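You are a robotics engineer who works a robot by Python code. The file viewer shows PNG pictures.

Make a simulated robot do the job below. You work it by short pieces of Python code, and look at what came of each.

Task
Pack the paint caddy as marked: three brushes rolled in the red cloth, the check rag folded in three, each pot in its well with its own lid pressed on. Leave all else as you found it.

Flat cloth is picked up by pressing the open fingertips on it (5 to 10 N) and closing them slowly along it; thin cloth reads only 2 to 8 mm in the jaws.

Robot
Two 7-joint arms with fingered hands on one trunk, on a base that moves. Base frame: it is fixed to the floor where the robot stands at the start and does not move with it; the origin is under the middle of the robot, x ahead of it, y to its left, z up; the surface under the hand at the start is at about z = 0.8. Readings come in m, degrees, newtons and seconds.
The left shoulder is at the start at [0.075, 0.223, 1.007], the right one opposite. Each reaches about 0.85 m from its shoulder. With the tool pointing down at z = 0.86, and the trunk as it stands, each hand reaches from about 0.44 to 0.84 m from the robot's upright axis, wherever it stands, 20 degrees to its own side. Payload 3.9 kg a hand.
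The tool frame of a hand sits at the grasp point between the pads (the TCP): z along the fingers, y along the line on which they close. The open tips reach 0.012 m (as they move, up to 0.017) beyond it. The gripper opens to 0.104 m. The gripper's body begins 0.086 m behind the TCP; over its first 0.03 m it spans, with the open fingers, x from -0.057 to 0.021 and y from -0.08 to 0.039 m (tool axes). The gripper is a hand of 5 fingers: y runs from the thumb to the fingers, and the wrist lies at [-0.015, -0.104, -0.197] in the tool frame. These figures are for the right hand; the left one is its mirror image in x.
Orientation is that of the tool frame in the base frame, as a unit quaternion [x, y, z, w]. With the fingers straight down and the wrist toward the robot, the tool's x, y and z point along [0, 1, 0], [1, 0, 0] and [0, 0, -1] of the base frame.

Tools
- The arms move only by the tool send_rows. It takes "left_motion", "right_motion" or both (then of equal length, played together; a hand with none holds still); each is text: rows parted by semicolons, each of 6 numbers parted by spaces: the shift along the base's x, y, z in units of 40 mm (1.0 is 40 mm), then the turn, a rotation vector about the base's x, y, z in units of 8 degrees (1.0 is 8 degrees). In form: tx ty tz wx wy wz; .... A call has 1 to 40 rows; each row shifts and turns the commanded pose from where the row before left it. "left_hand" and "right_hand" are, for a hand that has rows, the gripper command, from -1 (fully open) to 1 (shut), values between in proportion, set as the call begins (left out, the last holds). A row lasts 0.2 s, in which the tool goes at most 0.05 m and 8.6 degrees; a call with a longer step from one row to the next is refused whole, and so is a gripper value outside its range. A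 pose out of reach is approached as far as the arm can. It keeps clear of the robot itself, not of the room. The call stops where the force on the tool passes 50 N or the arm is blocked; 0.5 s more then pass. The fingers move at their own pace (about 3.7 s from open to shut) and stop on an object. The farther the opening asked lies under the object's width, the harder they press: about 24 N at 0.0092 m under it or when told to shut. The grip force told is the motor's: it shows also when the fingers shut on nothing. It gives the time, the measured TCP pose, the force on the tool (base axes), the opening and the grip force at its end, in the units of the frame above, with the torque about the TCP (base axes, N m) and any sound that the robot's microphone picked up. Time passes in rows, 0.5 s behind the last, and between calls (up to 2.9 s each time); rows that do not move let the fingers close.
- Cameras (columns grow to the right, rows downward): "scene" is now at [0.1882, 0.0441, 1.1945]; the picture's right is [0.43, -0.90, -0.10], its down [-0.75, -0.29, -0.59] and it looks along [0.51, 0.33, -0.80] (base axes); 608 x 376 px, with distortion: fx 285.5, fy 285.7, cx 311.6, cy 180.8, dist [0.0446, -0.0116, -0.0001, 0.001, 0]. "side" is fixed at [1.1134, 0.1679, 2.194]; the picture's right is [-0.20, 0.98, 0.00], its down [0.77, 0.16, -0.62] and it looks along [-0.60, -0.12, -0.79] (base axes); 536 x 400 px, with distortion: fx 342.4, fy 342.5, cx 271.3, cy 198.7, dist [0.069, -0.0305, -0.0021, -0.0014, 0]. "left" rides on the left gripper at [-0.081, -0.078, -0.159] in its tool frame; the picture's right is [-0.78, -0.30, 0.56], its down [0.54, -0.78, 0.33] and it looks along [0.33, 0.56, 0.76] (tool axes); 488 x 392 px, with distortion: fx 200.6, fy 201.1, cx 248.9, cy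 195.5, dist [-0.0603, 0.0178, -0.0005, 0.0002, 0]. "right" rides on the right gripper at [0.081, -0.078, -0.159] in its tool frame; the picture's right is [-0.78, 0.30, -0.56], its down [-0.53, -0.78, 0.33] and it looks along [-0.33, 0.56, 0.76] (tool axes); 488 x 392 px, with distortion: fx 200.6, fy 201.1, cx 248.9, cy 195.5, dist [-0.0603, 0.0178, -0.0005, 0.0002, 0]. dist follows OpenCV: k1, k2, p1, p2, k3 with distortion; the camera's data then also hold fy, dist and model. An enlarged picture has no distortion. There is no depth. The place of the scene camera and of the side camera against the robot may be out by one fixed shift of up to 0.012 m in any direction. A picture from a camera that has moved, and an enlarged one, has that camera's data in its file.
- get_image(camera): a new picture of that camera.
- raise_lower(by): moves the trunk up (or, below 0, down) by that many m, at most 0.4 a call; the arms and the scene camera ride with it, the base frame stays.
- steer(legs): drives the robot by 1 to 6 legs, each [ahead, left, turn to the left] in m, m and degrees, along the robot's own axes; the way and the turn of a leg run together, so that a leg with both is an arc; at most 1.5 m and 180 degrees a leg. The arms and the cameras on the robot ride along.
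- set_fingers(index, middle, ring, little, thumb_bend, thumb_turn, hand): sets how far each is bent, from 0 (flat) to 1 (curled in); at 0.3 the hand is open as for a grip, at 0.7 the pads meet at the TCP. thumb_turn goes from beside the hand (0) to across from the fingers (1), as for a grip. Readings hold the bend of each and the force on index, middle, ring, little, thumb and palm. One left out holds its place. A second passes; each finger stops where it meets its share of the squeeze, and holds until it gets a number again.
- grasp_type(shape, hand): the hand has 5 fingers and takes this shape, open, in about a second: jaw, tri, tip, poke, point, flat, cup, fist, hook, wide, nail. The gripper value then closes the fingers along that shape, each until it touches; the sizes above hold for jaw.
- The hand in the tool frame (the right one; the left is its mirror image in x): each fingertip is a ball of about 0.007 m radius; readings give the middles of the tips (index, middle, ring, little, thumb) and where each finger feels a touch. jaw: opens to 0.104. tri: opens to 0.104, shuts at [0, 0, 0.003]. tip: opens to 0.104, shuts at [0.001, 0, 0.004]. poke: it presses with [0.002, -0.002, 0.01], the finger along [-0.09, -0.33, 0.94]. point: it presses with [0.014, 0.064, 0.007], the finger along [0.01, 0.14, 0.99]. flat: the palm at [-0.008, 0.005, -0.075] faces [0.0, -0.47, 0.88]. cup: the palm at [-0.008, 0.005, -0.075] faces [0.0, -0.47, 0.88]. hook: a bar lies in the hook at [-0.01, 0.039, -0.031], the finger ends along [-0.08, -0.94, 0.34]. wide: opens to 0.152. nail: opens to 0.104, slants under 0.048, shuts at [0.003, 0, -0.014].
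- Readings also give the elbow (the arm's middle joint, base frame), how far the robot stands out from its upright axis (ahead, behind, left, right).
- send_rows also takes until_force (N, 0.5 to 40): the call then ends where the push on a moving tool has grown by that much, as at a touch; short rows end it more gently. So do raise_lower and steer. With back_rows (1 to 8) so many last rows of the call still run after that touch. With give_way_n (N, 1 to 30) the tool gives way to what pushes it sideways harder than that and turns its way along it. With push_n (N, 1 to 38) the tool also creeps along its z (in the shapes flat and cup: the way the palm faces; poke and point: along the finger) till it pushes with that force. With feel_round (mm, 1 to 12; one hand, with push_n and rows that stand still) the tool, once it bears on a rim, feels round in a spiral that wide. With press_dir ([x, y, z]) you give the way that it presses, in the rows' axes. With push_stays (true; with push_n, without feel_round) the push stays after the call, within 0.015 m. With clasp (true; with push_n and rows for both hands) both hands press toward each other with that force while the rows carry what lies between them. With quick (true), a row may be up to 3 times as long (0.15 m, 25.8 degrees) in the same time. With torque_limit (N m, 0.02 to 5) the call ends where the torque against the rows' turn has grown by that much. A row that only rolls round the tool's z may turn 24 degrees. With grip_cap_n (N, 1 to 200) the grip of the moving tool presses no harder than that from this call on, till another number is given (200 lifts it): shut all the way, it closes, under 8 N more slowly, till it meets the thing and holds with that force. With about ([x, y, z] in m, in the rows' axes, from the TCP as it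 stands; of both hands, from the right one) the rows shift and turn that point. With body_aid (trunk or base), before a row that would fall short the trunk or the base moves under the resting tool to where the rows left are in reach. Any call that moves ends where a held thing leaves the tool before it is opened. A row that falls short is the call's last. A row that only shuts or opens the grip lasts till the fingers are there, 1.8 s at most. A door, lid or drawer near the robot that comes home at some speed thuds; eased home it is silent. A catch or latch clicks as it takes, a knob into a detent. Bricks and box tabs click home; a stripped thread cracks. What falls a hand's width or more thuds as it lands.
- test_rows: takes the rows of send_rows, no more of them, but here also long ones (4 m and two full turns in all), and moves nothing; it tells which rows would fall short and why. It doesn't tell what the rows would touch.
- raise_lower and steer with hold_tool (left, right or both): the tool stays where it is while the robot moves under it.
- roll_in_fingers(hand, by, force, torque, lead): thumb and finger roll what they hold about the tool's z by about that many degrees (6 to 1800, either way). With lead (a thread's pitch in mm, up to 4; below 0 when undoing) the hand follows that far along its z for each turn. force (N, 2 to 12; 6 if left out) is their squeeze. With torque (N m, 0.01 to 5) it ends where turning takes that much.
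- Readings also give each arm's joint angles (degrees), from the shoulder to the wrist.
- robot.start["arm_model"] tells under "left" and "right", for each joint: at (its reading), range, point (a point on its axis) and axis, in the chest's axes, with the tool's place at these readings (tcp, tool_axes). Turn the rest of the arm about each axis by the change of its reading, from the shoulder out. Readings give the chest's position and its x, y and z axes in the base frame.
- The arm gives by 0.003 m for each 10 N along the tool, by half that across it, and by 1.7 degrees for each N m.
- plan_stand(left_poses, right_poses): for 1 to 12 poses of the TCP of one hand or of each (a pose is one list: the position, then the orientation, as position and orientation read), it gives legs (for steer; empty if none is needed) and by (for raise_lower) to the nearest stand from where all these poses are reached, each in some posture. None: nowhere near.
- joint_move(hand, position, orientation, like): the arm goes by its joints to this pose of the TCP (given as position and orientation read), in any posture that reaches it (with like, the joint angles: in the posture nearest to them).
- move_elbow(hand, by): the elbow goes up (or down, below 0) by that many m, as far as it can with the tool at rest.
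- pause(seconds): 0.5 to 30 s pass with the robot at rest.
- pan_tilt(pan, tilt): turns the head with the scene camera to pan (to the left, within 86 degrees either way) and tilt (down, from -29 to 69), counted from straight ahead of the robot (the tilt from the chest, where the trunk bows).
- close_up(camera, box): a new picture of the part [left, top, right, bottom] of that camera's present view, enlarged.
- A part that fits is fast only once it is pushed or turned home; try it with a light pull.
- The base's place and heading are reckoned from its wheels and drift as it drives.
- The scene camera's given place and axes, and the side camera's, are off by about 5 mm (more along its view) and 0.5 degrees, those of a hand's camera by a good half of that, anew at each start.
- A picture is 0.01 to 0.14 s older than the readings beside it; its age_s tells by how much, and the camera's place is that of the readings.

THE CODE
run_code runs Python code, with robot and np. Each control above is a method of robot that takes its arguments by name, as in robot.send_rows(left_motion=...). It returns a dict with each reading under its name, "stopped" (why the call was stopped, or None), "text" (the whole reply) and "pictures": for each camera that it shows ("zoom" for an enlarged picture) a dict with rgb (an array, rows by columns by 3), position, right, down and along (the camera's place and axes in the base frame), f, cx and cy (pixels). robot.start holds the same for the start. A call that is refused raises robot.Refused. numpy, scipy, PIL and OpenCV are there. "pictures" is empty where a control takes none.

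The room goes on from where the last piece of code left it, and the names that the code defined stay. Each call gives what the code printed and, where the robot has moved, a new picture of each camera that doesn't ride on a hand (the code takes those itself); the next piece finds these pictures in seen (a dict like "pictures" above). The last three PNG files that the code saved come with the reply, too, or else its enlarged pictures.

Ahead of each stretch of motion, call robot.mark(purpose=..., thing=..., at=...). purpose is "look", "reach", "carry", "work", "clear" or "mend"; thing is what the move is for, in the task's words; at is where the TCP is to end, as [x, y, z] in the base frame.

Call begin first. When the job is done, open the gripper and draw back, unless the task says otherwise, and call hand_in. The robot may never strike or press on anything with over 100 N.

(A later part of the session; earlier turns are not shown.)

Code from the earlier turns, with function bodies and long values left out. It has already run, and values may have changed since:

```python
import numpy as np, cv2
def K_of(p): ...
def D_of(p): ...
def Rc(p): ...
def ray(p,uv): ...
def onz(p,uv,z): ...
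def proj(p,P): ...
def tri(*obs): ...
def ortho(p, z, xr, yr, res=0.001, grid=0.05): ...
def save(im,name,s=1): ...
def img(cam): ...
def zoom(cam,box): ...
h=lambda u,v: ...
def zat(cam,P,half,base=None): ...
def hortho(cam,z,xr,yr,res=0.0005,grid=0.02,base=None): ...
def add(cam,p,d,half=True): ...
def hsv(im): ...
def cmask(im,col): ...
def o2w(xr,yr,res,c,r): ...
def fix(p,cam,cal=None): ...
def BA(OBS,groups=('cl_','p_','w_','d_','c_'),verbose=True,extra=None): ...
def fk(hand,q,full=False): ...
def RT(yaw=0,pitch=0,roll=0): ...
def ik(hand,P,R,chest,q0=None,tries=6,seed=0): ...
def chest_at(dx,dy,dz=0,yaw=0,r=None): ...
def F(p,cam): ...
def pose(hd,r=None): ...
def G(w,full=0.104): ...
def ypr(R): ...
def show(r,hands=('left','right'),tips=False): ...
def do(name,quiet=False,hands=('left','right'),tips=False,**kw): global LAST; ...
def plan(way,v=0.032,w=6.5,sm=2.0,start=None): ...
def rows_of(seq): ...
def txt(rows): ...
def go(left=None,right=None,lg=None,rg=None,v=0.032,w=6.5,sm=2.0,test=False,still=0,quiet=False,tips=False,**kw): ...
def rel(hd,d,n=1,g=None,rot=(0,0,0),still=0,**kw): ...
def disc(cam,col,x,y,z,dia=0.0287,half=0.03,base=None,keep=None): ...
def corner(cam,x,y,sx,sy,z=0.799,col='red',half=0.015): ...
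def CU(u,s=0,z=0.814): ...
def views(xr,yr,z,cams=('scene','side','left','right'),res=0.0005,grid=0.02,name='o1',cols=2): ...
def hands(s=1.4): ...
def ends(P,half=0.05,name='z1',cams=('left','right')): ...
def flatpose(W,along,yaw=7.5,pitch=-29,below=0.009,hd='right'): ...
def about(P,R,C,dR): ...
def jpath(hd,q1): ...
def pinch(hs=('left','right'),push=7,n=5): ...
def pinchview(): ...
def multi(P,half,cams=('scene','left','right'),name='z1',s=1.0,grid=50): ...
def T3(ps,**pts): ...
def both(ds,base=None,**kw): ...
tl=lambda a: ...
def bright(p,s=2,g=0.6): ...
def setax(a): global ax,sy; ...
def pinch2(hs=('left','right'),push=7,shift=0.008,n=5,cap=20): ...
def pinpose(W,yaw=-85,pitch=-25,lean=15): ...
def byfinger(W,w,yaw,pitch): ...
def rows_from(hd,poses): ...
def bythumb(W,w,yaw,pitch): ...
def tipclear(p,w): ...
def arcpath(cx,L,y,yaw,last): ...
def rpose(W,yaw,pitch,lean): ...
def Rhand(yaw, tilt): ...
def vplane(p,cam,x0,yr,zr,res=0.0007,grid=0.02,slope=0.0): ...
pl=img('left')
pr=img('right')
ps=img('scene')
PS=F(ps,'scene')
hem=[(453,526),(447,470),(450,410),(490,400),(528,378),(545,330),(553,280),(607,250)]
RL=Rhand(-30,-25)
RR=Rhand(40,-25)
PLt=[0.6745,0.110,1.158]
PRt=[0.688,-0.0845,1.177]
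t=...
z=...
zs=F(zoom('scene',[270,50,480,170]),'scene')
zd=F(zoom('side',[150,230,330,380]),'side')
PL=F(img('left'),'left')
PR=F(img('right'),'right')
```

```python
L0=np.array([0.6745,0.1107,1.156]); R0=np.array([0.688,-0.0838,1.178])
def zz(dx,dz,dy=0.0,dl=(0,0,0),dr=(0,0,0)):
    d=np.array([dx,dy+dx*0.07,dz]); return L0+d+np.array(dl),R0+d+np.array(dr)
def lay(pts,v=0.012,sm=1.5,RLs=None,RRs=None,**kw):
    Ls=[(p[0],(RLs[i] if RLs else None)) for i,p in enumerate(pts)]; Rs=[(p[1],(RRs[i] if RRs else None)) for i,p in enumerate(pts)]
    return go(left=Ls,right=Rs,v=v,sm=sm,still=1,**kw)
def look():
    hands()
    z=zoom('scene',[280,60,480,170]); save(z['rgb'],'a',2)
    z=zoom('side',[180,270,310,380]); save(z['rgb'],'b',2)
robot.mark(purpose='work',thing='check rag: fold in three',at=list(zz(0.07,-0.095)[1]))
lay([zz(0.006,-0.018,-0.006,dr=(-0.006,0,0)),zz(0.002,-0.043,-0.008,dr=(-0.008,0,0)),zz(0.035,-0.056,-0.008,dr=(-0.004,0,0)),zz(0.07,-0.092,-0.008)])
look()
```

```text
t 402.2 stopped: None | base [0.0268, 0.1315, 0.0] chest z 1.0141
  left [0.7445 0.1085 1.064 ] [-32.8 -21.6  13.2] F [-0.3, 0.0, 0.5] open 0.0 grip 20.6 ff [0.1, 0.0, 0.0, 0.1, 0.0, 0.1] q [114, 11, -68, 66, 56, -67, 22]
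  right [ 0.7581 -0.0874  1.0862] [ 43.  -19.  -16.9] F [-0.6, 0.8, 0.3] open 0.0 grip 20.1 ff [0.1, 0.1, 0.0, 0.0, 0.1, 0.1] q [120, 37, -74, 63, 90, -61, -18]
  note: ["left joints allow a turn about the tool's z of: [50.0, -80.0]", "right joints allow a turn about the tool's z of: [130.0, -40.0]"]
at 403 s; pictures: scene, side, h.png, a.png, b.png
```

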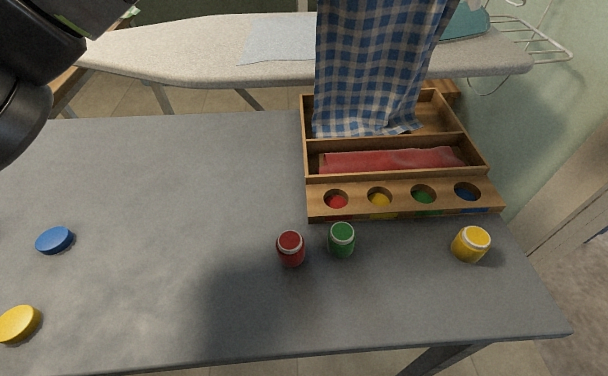

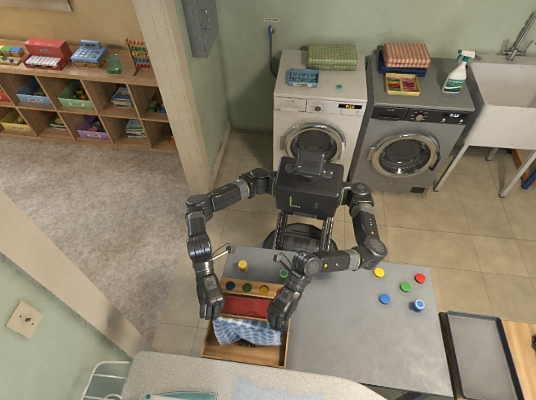

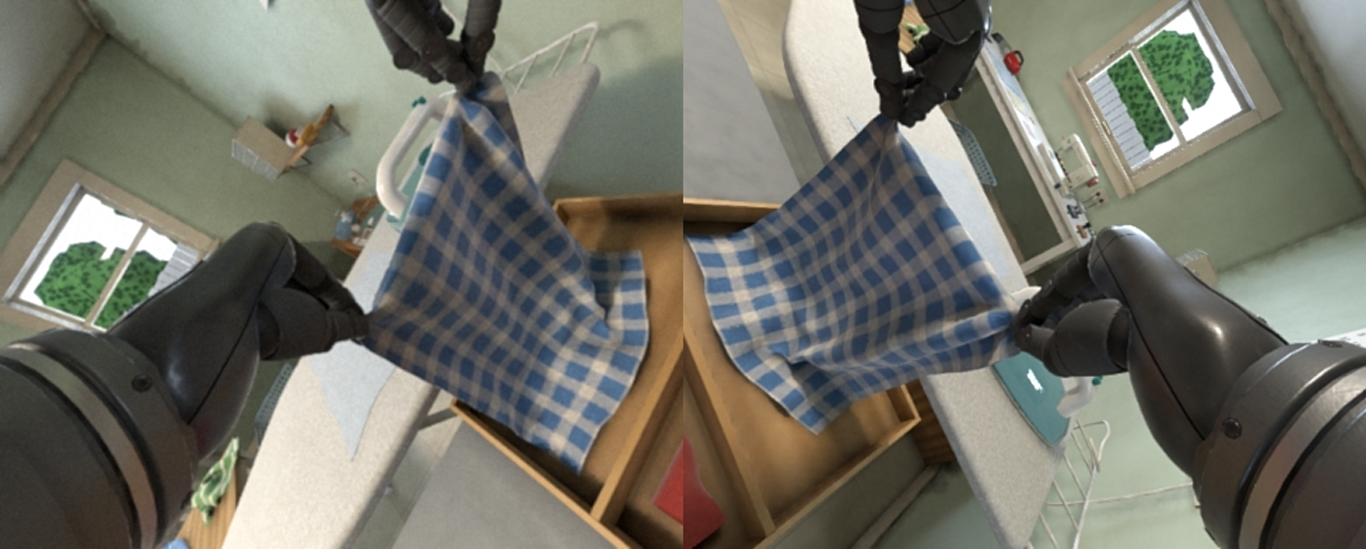

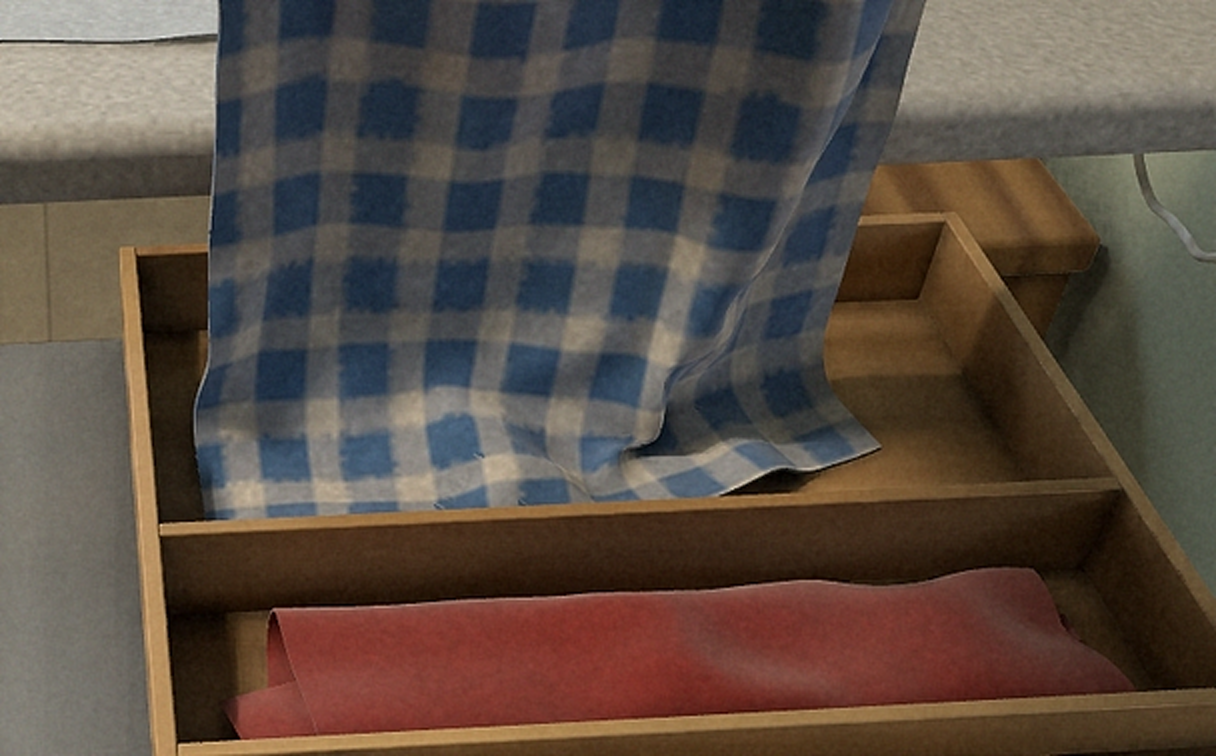

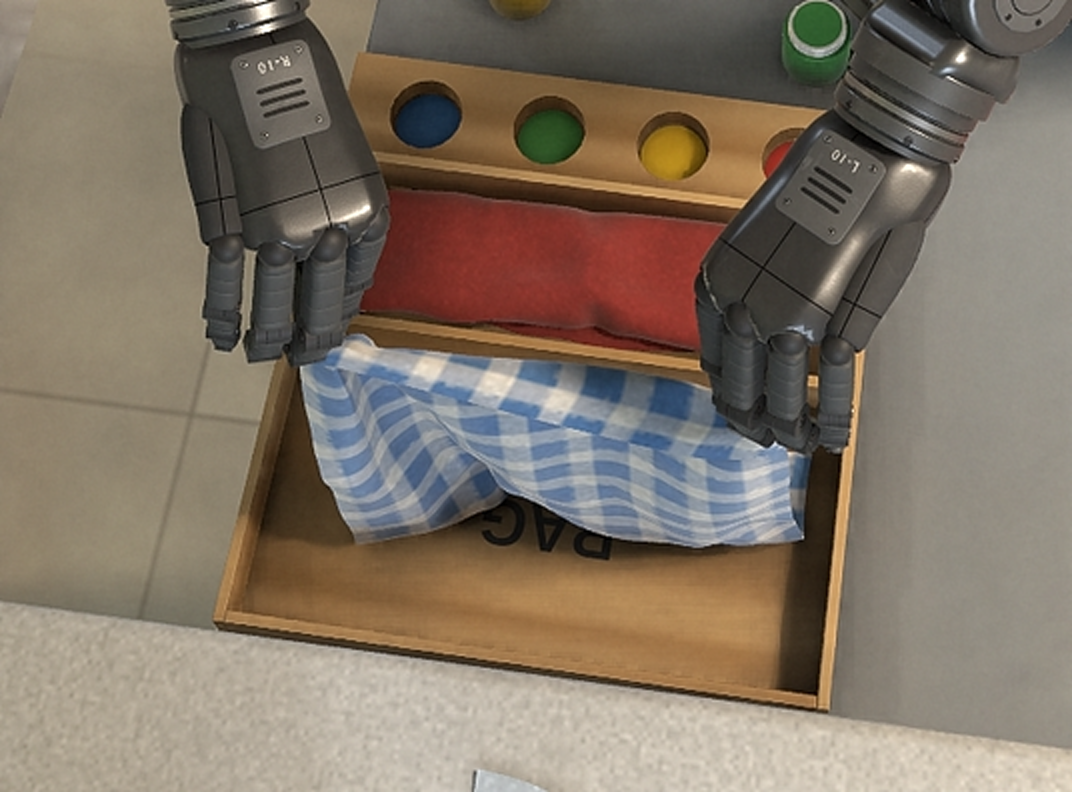

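```python
views((0.65,0.85),(-0.17,0.17),0.808,res=0.0005)
```

```text
at 403 s; pictures: o1.png
```

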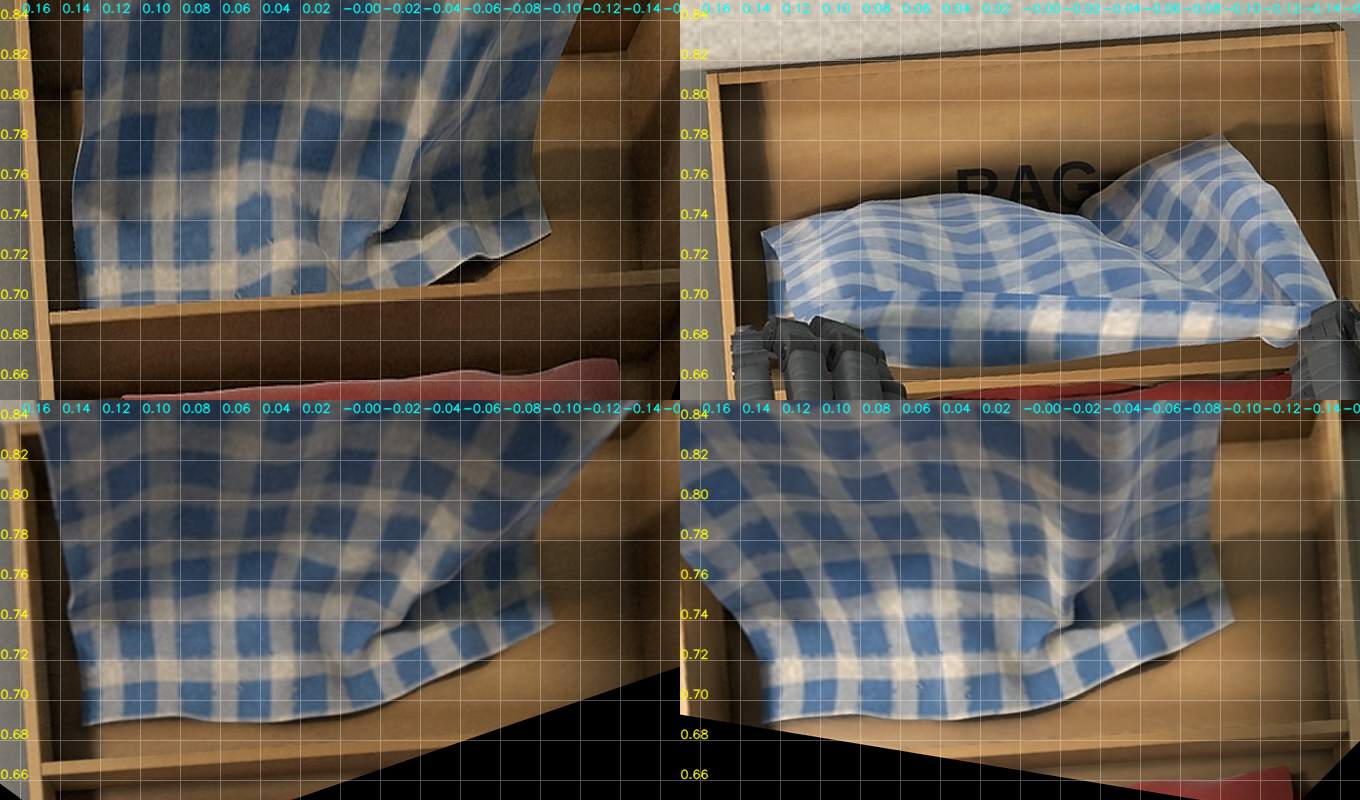

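```python
RR2=Rhand(0,-25)
pts=[zz(0.035,-0.05,-0.008),zz(0.004,-0.025,-0.010,dr=(-0.004,0,0))]
t=go(left=[(p[0],RL) for p in pts],right=[(pts[0][1],Rhand(20,-25)),(pts[1][1],RR2)],test=True)
robot.mark(purpose='mend',thing='check rag: straighten the hem',at=list(pts[-1][1]))
if 'every row is in reach' in str(t):
    go(left=[(p[0],RL) for p in pts],right=[(pts[0][1],Rhand(20,-25)),(pts[1][1],RR2)],v=0.016,w=6,sm=2,still=3)
    look()
```

```text
9 rows: every row is in reach
left fingertips at the last pose, as now bent (base frame): [[0.688, 0.095, 1.129], [0.687, 0.11, 1.13], [0.691, 0.125, 1.136], [0.694, 0.137, 1.152], [0.678, 0.101, 1.126]]
right fingertips at the last pose, as now bent (base frame): [[0.691, -0.087, 1.15], [0.691, -0.104, 1.151], [0.688, -0.121, 1.152], [0.685, -0.136, 1.165], [0.685, -0.094, 1.148]]
t 405.4 stopped: None | base [0.0268, 0.1315, 0.0] chest z 1.0129
  left [0.6786 0.1009 1.1309] [-32.2 -21.5  13.1] F [-0.1, -0.4, 0.1] open 0.0 grip 19.8 ff [0.0, 0.0, 0.0, 0.0, 0.0, 0.1] q [122, 12, -66, 74, 60, -77, 28]
  right [ 0.688  -0.0932  1.1526] [ -0.1 -25.    0.2] F [-0.3, 1.1, 0.0] open 0.0 grip 19.8 ff [0.0, 0.0, 0.0, 0.1, 0.1, 0.1] q [133, 42, -81, 85, 67, -75, 44]
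  note: ["left joints allow a turn about the tool's z of: [70.0, -90.0]", "right joints allow a turn about the tool's z of: [110.0, -90.0]"]
at 407 s; pictures: scene, side, h.png, a.png, b.png
```

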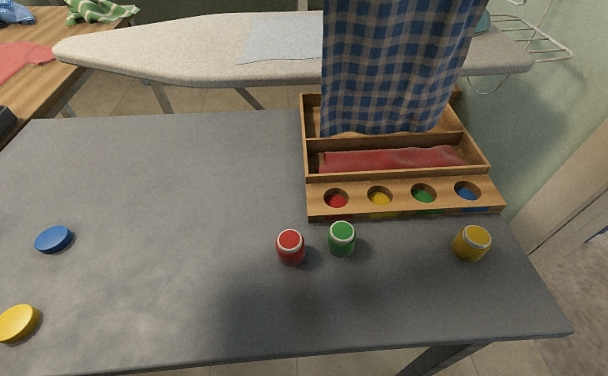

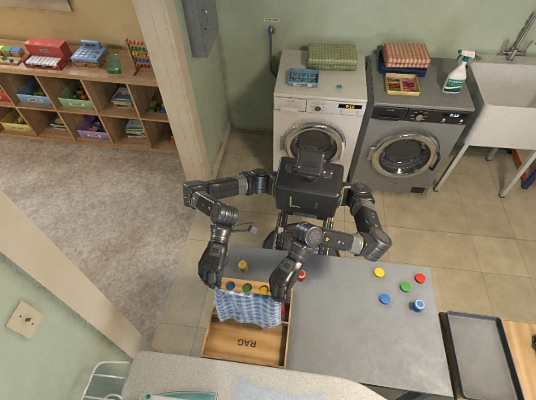

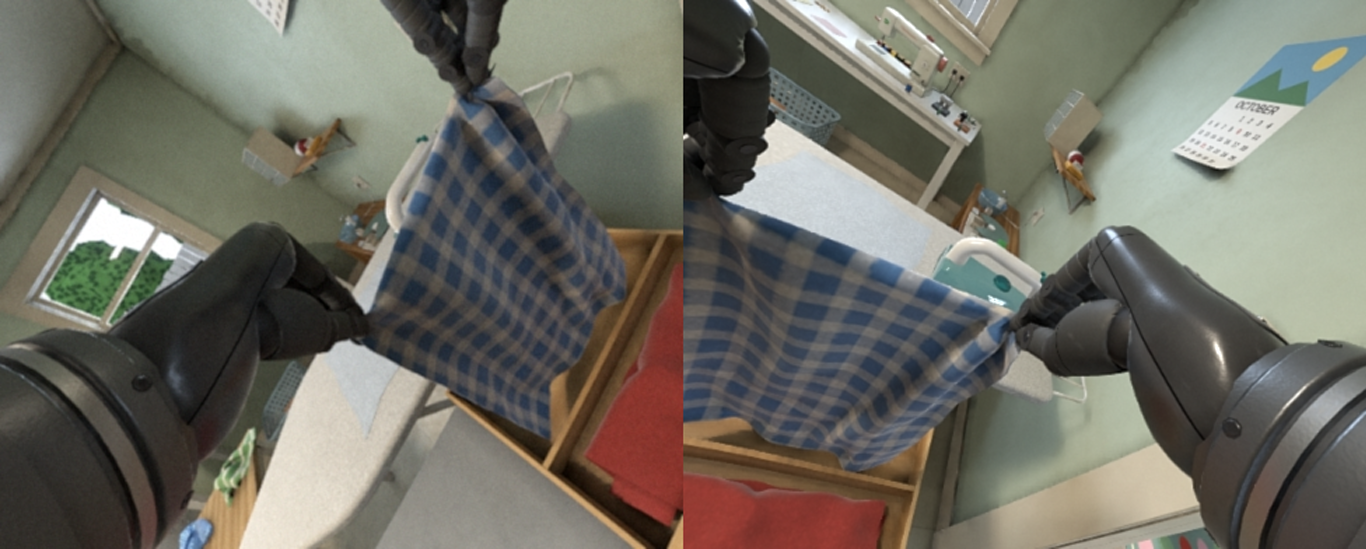

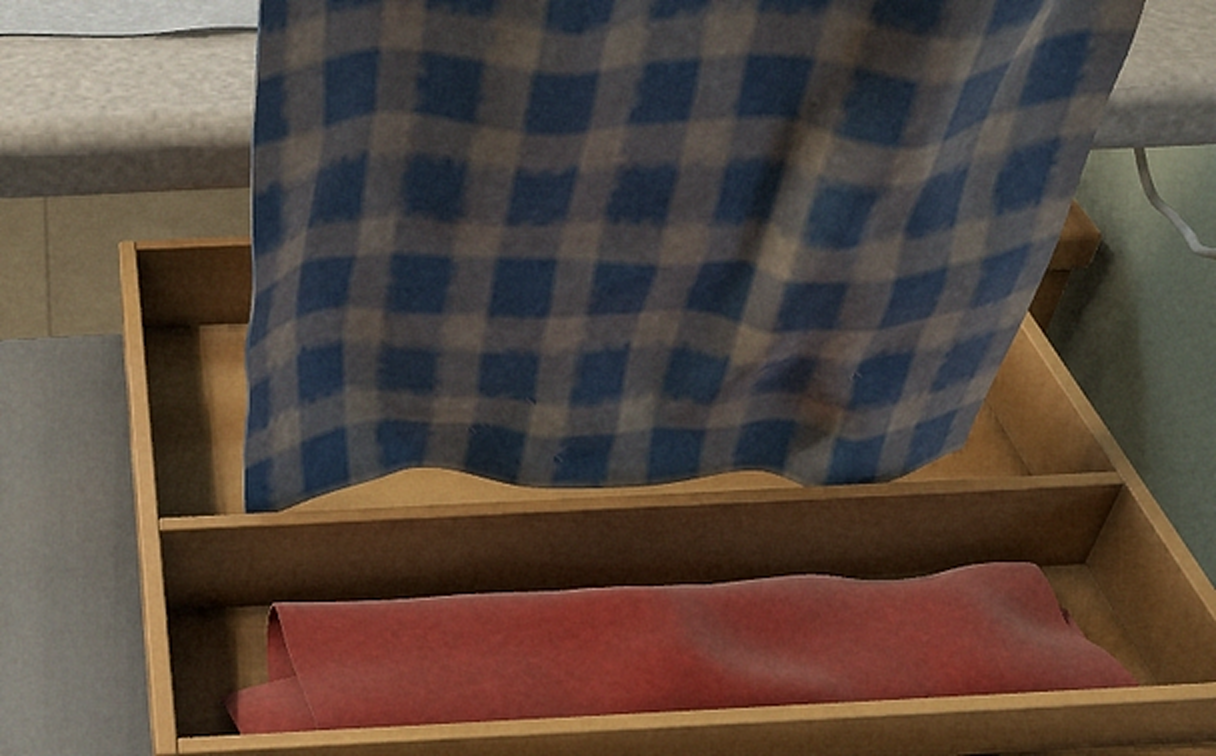

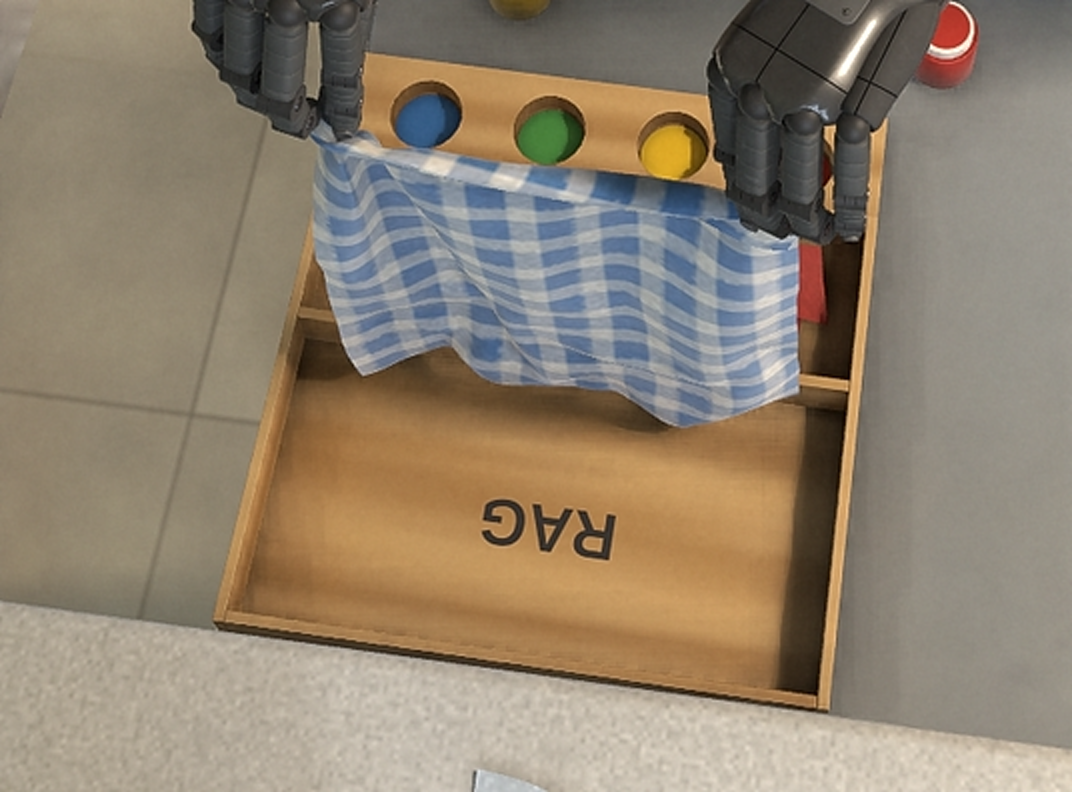

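```python
zd=F(zoom('side',[180,270,310,380]),'side')
for n,uv in dict(BL=(799,393),c1=(682,428),t1=(610,392),c2=(500,383),t2=(450,346),BR=(363,376)).items():
    print(n,onz(zd,np.array(uv)/2,0.827).round(4))
RR3=Rhand(-12,-25)
pts=[zz(0.0,-0.045,-0.008,dr=(-0.006,0,0)),zz(0.035,-0.056,-0.006,dr=(-0.004,0,0)),zz(0.07,-0.092,-0.004)]
t=go(left=[(p[0],RL) for p in pts],right=[(p[1],RR3) for p in pts],test=True)
```

```text
BL [0.6665 0.1147 0.827 ]
c1 [0.6972 0.0569 0.827 ]
t1 [0.6864 0.0148 0.827 ]
c2 [ 0.6936 -0.0444  0.827 ]
t2 [ 0.6797 -0.0762  0.827 ]
BR [ 0.7048 -0.118   0.827 ]
7 rows: every row is in reach
left fingertips at the last pose, as now bent (base frame): [[0.753, 0.106, 1.062], [0.753, 0.121, 1.063], [0.756, 0.136, 1.069], [0.76, 0.148, 1.085], [0.745, 0.111, 1.06]]
right fingertips at the last pose, as now bent (base frame): [[0.763, -0.077, 1.084], [0.76, -0.095, 1.083], [0.753, -0.11, 1.083], [0.746, -0.125, 1.094], [0.755, -0.083, 1.083]]
at 407 s; pictures: scene, side, 1087_zoom.png
```

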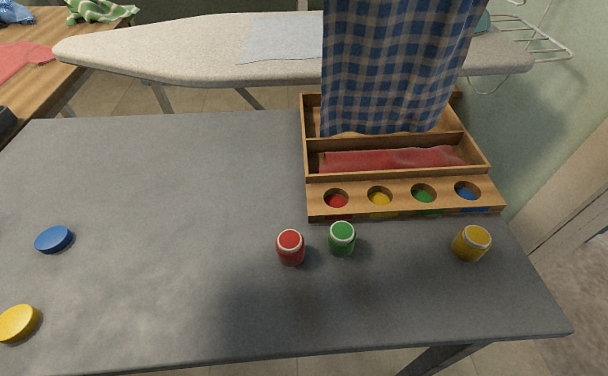

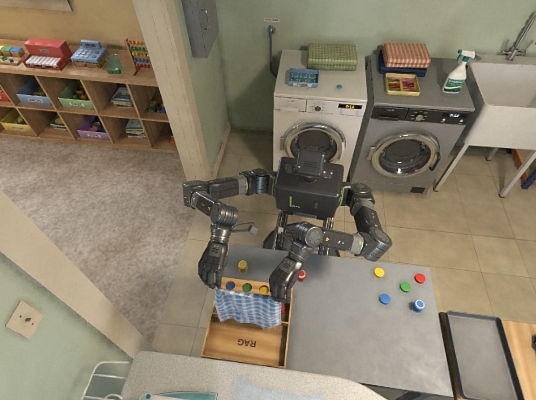

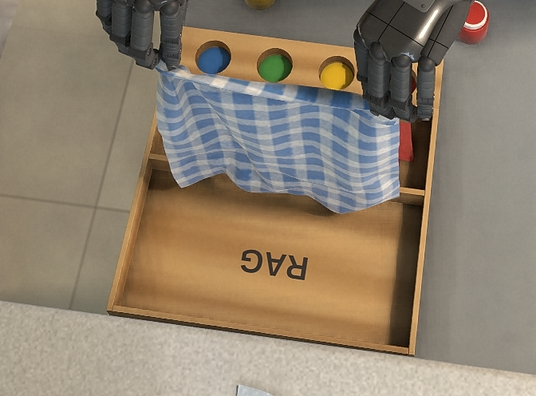

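```python
RR3=Rhand(-4,-25)
pts=[zz(-0.002,-0.044,-0.009,dr=(-0.002,0,0)),zz(0.030,-0.057,-0.008),zz(0.066,-0.094,-0.006)]
robot.mark(purpose='work',thing='check rag: fold in three',at=list(pts[-1][1]))
lay(pts,RLs=[RL]*3,RRs=[RR3]*3)
look()
views((0.65,0.85),(-0.17,0.17),0.808,res=0.0005)
```

```text
t 409.8 stopped: None | base [0.0268, 0.1315, 0.0] chest z 1.0131
  left [0.7404 0.1094 1.0618] [-32.3 -21.5  13.1] F [0.0, -0.5, 0.7] open 0.0 grip 20.1 ff [0.0, 0.0, 0.0, 0.0, 0.0, 0.0] q [114, 11, -68, 68, 55, -68, 24]
  right [ 0.7539 -0.0848  1.0841] [ -4.4 -24.7   1.7] F [-0.9, 1.5, 0.1] open 0.0 grip 20.0 ff [0.0, 0.0, 0.0, 0.0, 0.0, 0.1] q [125, 37, -85, 78, 60, -67, 50]
  note: ["left joints allow a turn about the tool's z of: [60.0, -80.0]", "right joints allow a turn about the tool's z of: [90.0, -80.0]"]
at 410 s; pictures: scene, side, a.png, b.png, o1.png
```

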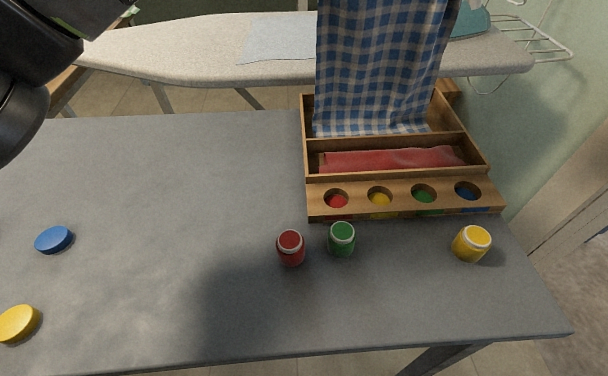

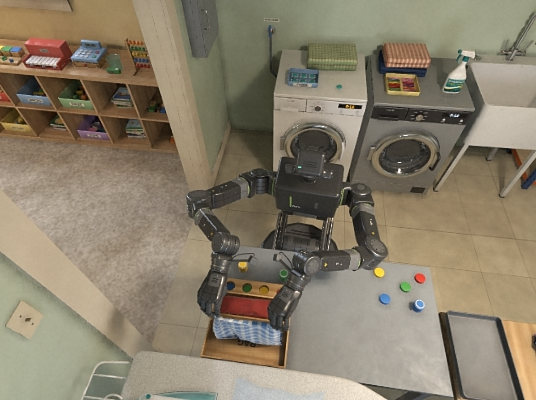

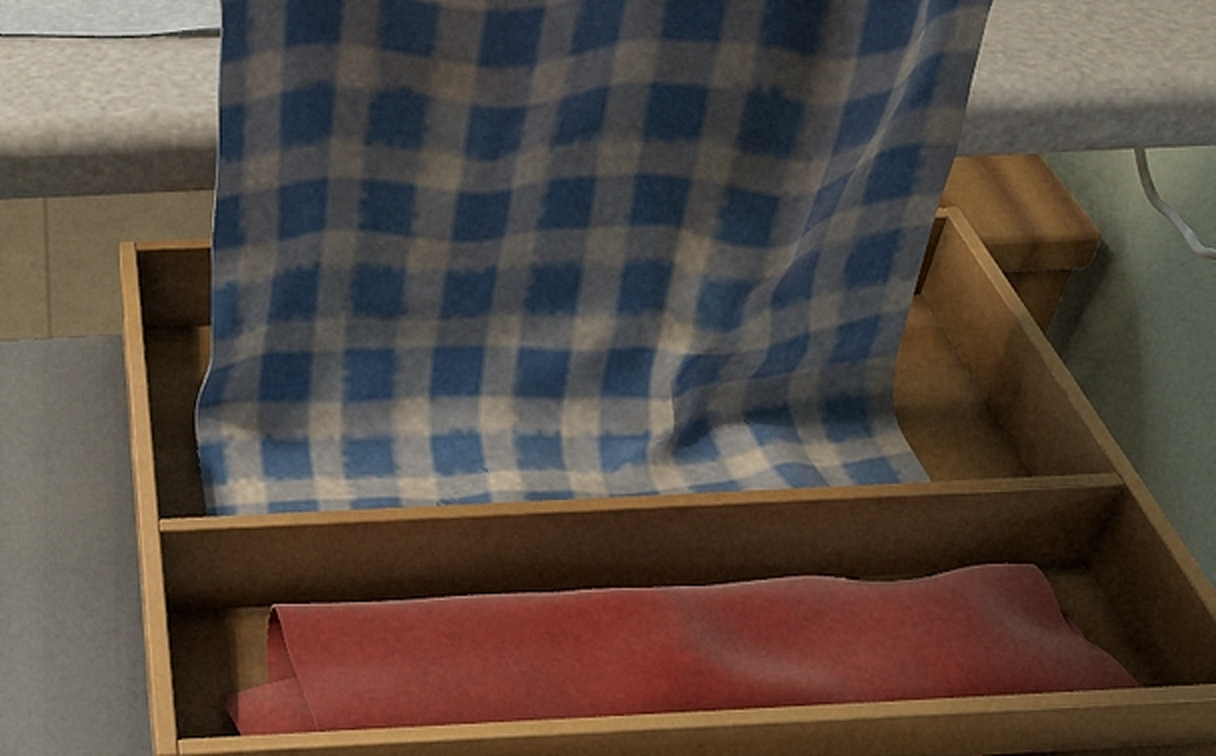

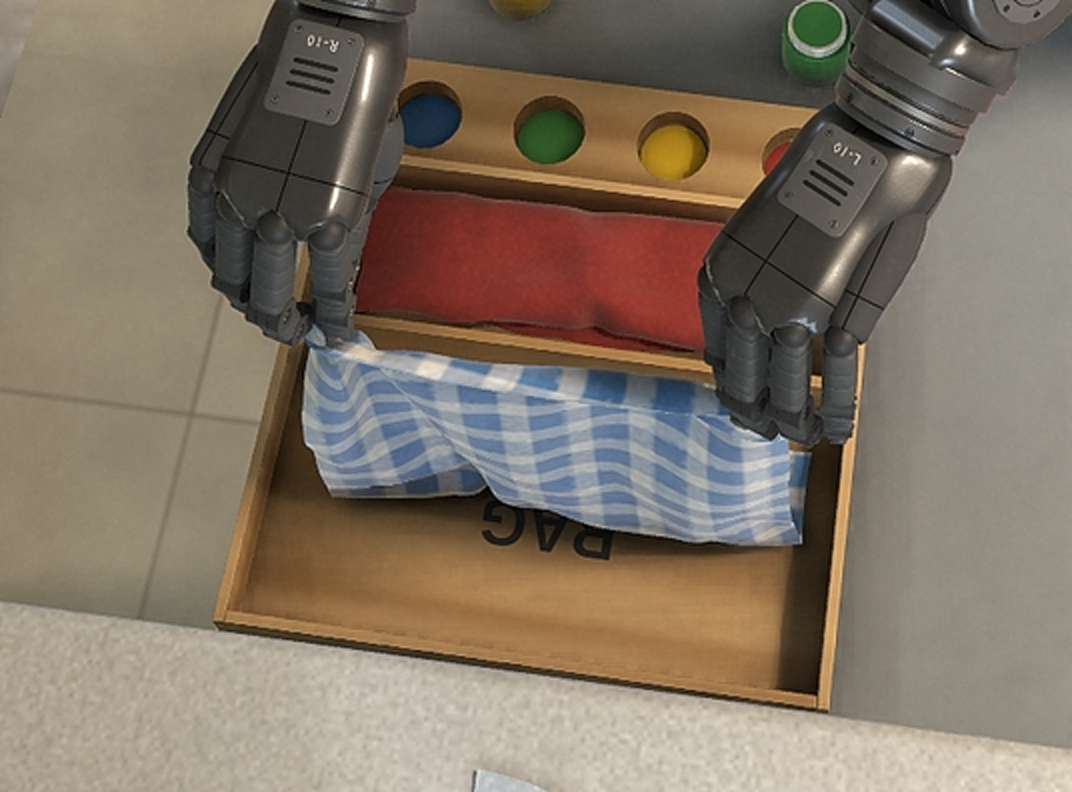

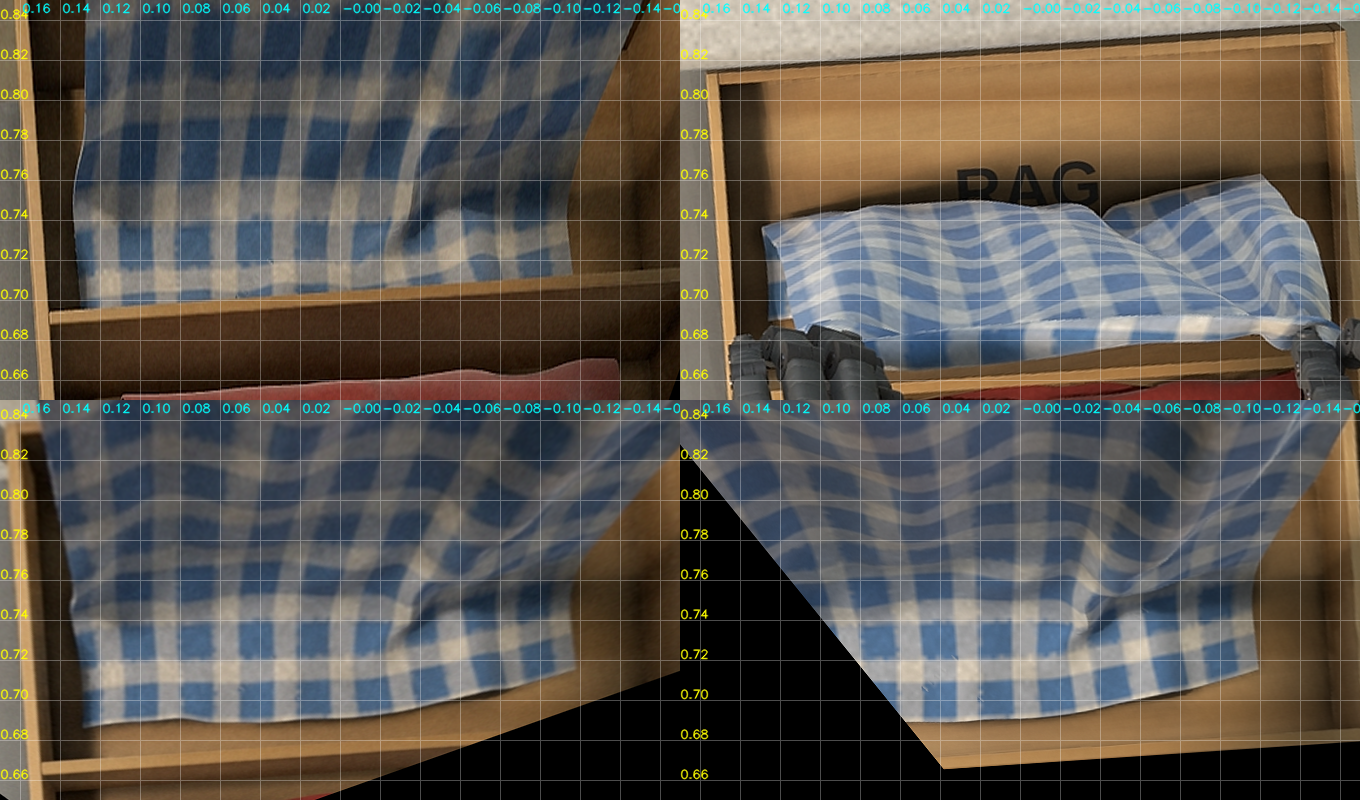

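```python
ims=[]
for c in ('left','right','scene'):
    p=img(c); ims.append(vplane(p,c,0.749,(-0.16,0.16),(0.79,1.11),res=0.0007,slope=-0.07))
save(np.hstack(ims),'a')
```

```text
at 410 s; pictures: a.png
```

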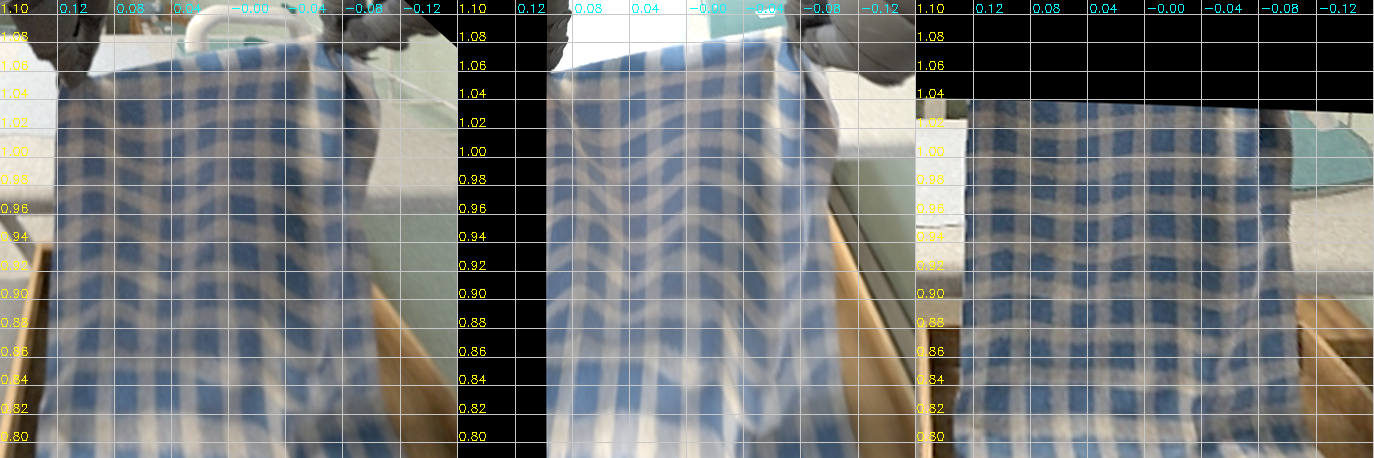

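```python
pts=[zz(0.116,-0.141,-0.008),zz(0.085,-0.156,-0.008),zz(0.045,-0.197,-0.007)]
robot.mark(purpose='work',thing='check rag: fold in three',at=list(pts[-1][1]))
lay(pts,RLs=[RL]*3,RRs=[RR3]*3)
look()
views((0.65,0.85),(-0.17,0.17),0.815,res=0.0005)
```

```text
t 413.9 stopped: None | base [0.0268, 0.1315, 0.0] chest z 1.0133
  left [0.72   0.1068 0.9584] [-32.7 -21.4  13.1] F [-0.3, -0.7, 0.3] open 0.0 grip 20.2 ff [0.0, 0.1, 0.0, 0.1, 0.1, 0.0] q [104, 17, -72, 83, 45, -65, 35]
  right [ 0.7333 -0.0879  0.9808] [ -4.6 -24.9   1.9] F [-0.4, 1.5, 0.3] open 0.0 grip 20.0 ff [0.0, 0.0, 0.0, 0.1, 0.1, 0.1] q [116, 45, -88, 94, 48, -64, 63]
  note: ["left joints allow a turn about the tool's z of: [80.0, -110.0]", "right joints allow a turn about the tool's z of: [120.0, -120.0]"]
at 414 s; pictures: scene, side, a.png, b.png, o1.png
```

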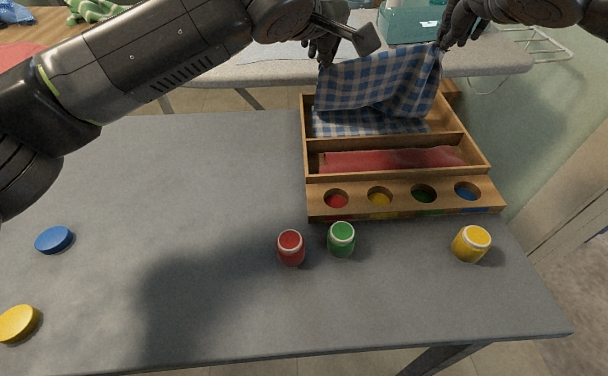

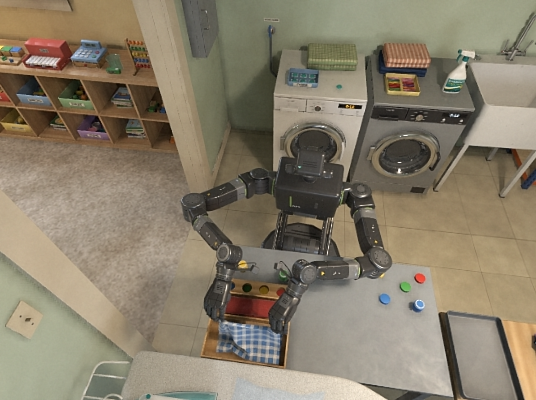

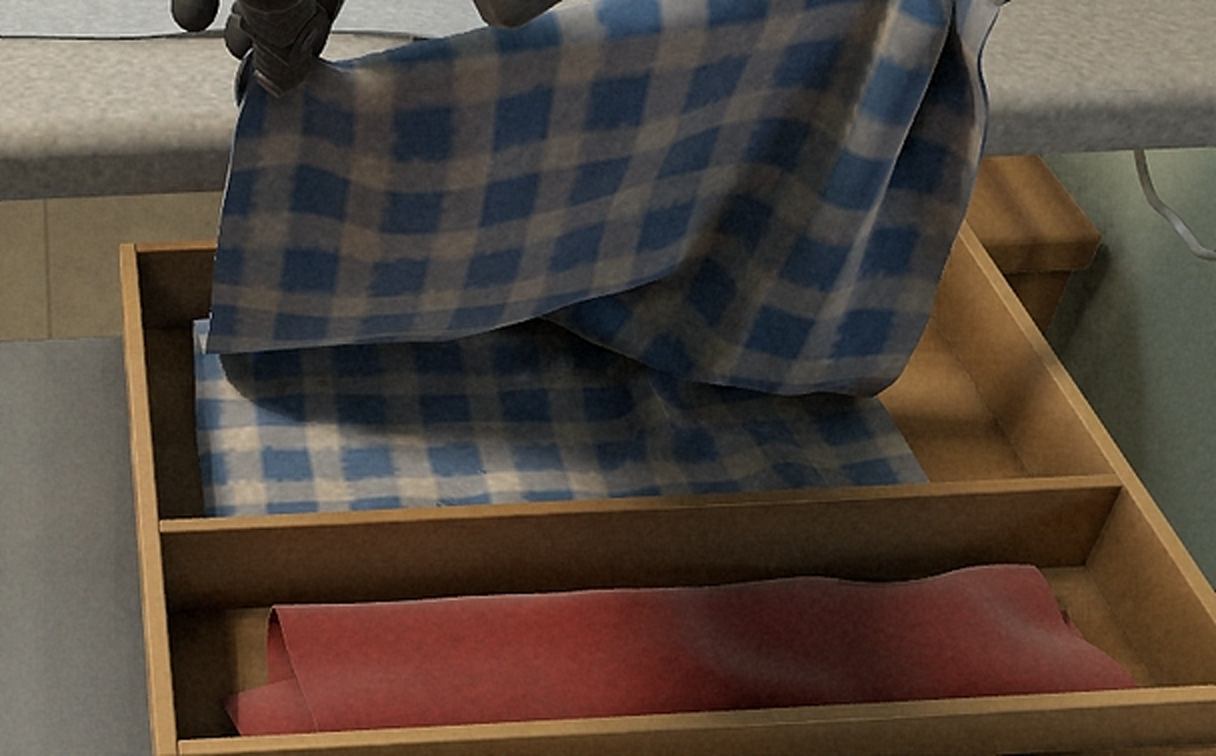

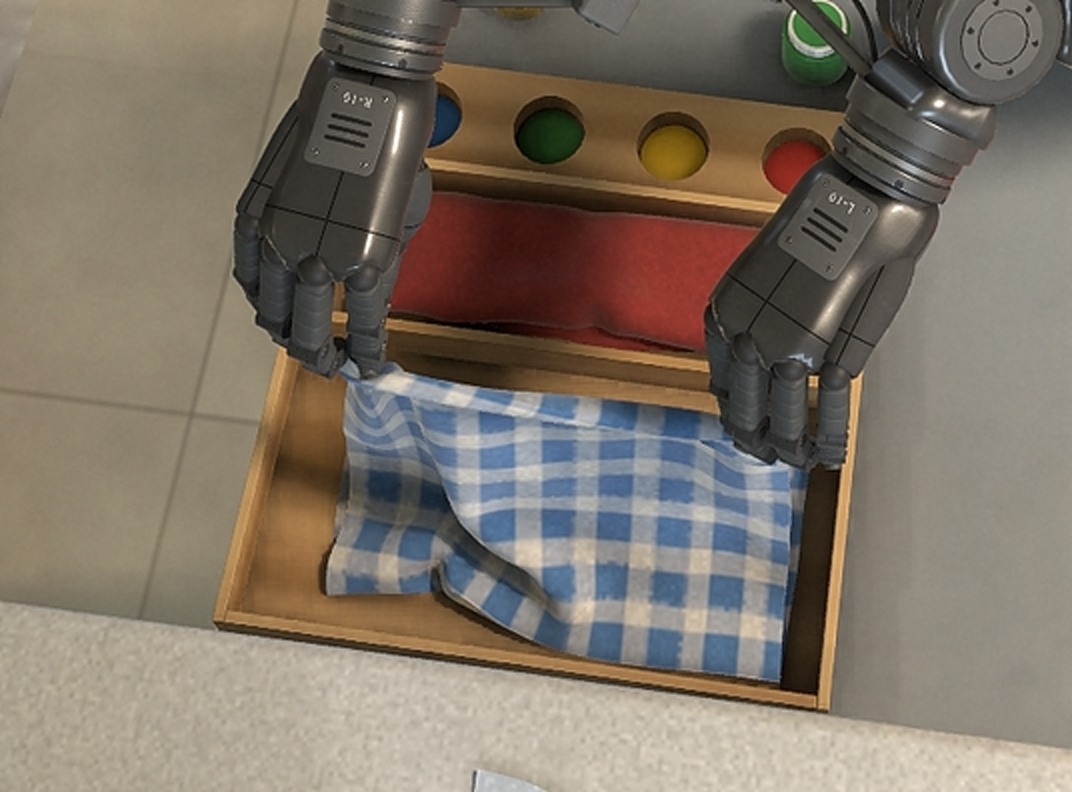

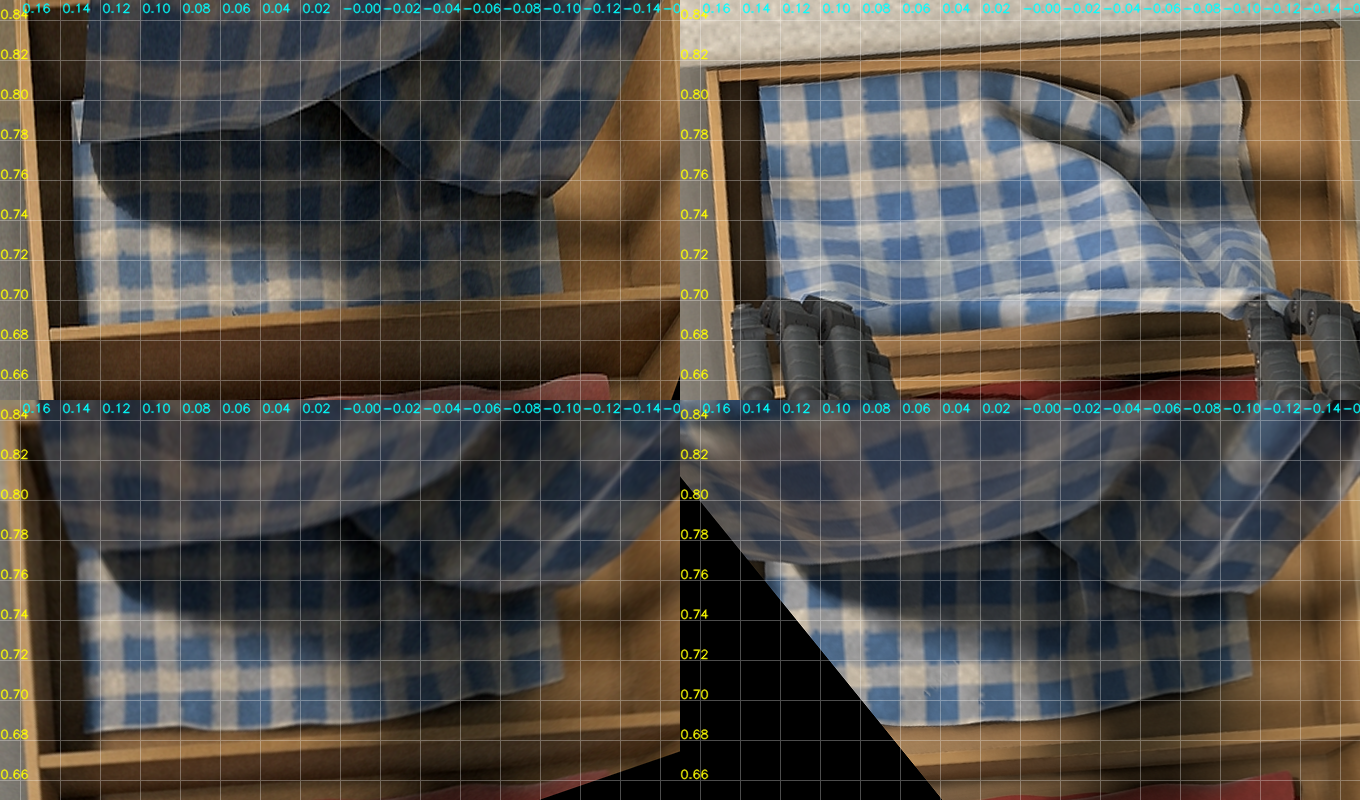

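```python
RLb=Rhand(-30,-12); RRb=Rhand(-2,-12)
pts=[zz(0.012,-0.218,-0.005,dr=(-0.002,0,0.004)),zz(0.018,-0.250,-0.004,dr=(-0.002,0,0.004))]
t=go(left=[(pts[0][0],Rhand(-30,-18)),(pts[1][0],RLb),([0.77,0.11,0.84],RLb)],right=[(pts[0][1],Rhand(-3,-18)),(pts[1][1],RRb),([0.795,-0.084,0.84],RRb)],test=True)
robot.mark(purpose='work',thing='check rag: fold in three',at=list(pts[-1][1]))
if 'every row is in reach' in str(t):
    lay(pts,RLs=[Rhand(-30,-18),RLb],RRs=[Rhand(-3,-18),RRb])
    look()
    views((0.65,0.85),(-0.17,0.17),0.818,res=0.0005)
```

```text
9 rows: every row is in reach
left fingertips at the last pose, as now bent (base frame): [[0.778, 0.104, 0.837], [0.778, 0.119, 0.838], [0.783, 0.134, 0.843], [0.79, 0.146, 0.858], [0.769, 0.109, 0.836]]
right fingertips at the last pose, as now bent (base frame): [[0.798, -0.078, 0.837], [0.798, -0.096, 0.837], [0.794, -0.112, 0.839], [0.793, -0.127, 0.852], [0.791, -0.085, 0.838]]
t 416.1 stopped: None | base [0.0268, 0.1315, 0.0] chest z 1.0138
  left [0.6926 0.1081 0.9063] [-30.6 -10.3   6. ] F [-0.1, -0.8, 0.2] open 0.0 grip 19.8 ff [0.0, 0.1, 0.1, 0.0, 0.1, 0.1] q [102, 16, -73, 82, 55, -69, 34]
  right [ 0.704  -0.0861  0.9318] [ -2.  -12.1   0.3] F [-0.3, 1.4, -0.1] open 0.0 grip 20.3 ff [0.0, 0.0, 0.0, 0.1, 0.0, 0.1] q [115, 45, -90, 93, 60, -68, 56]
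  note: ["left joints allow a turn about the tool's z of: [80.0, -110.0]", "right joints allow a turn about the tool's z of: [120.0, -110.0]"]
at 416 s; pictures: scene, side, a.png, b.png, o1.png
```

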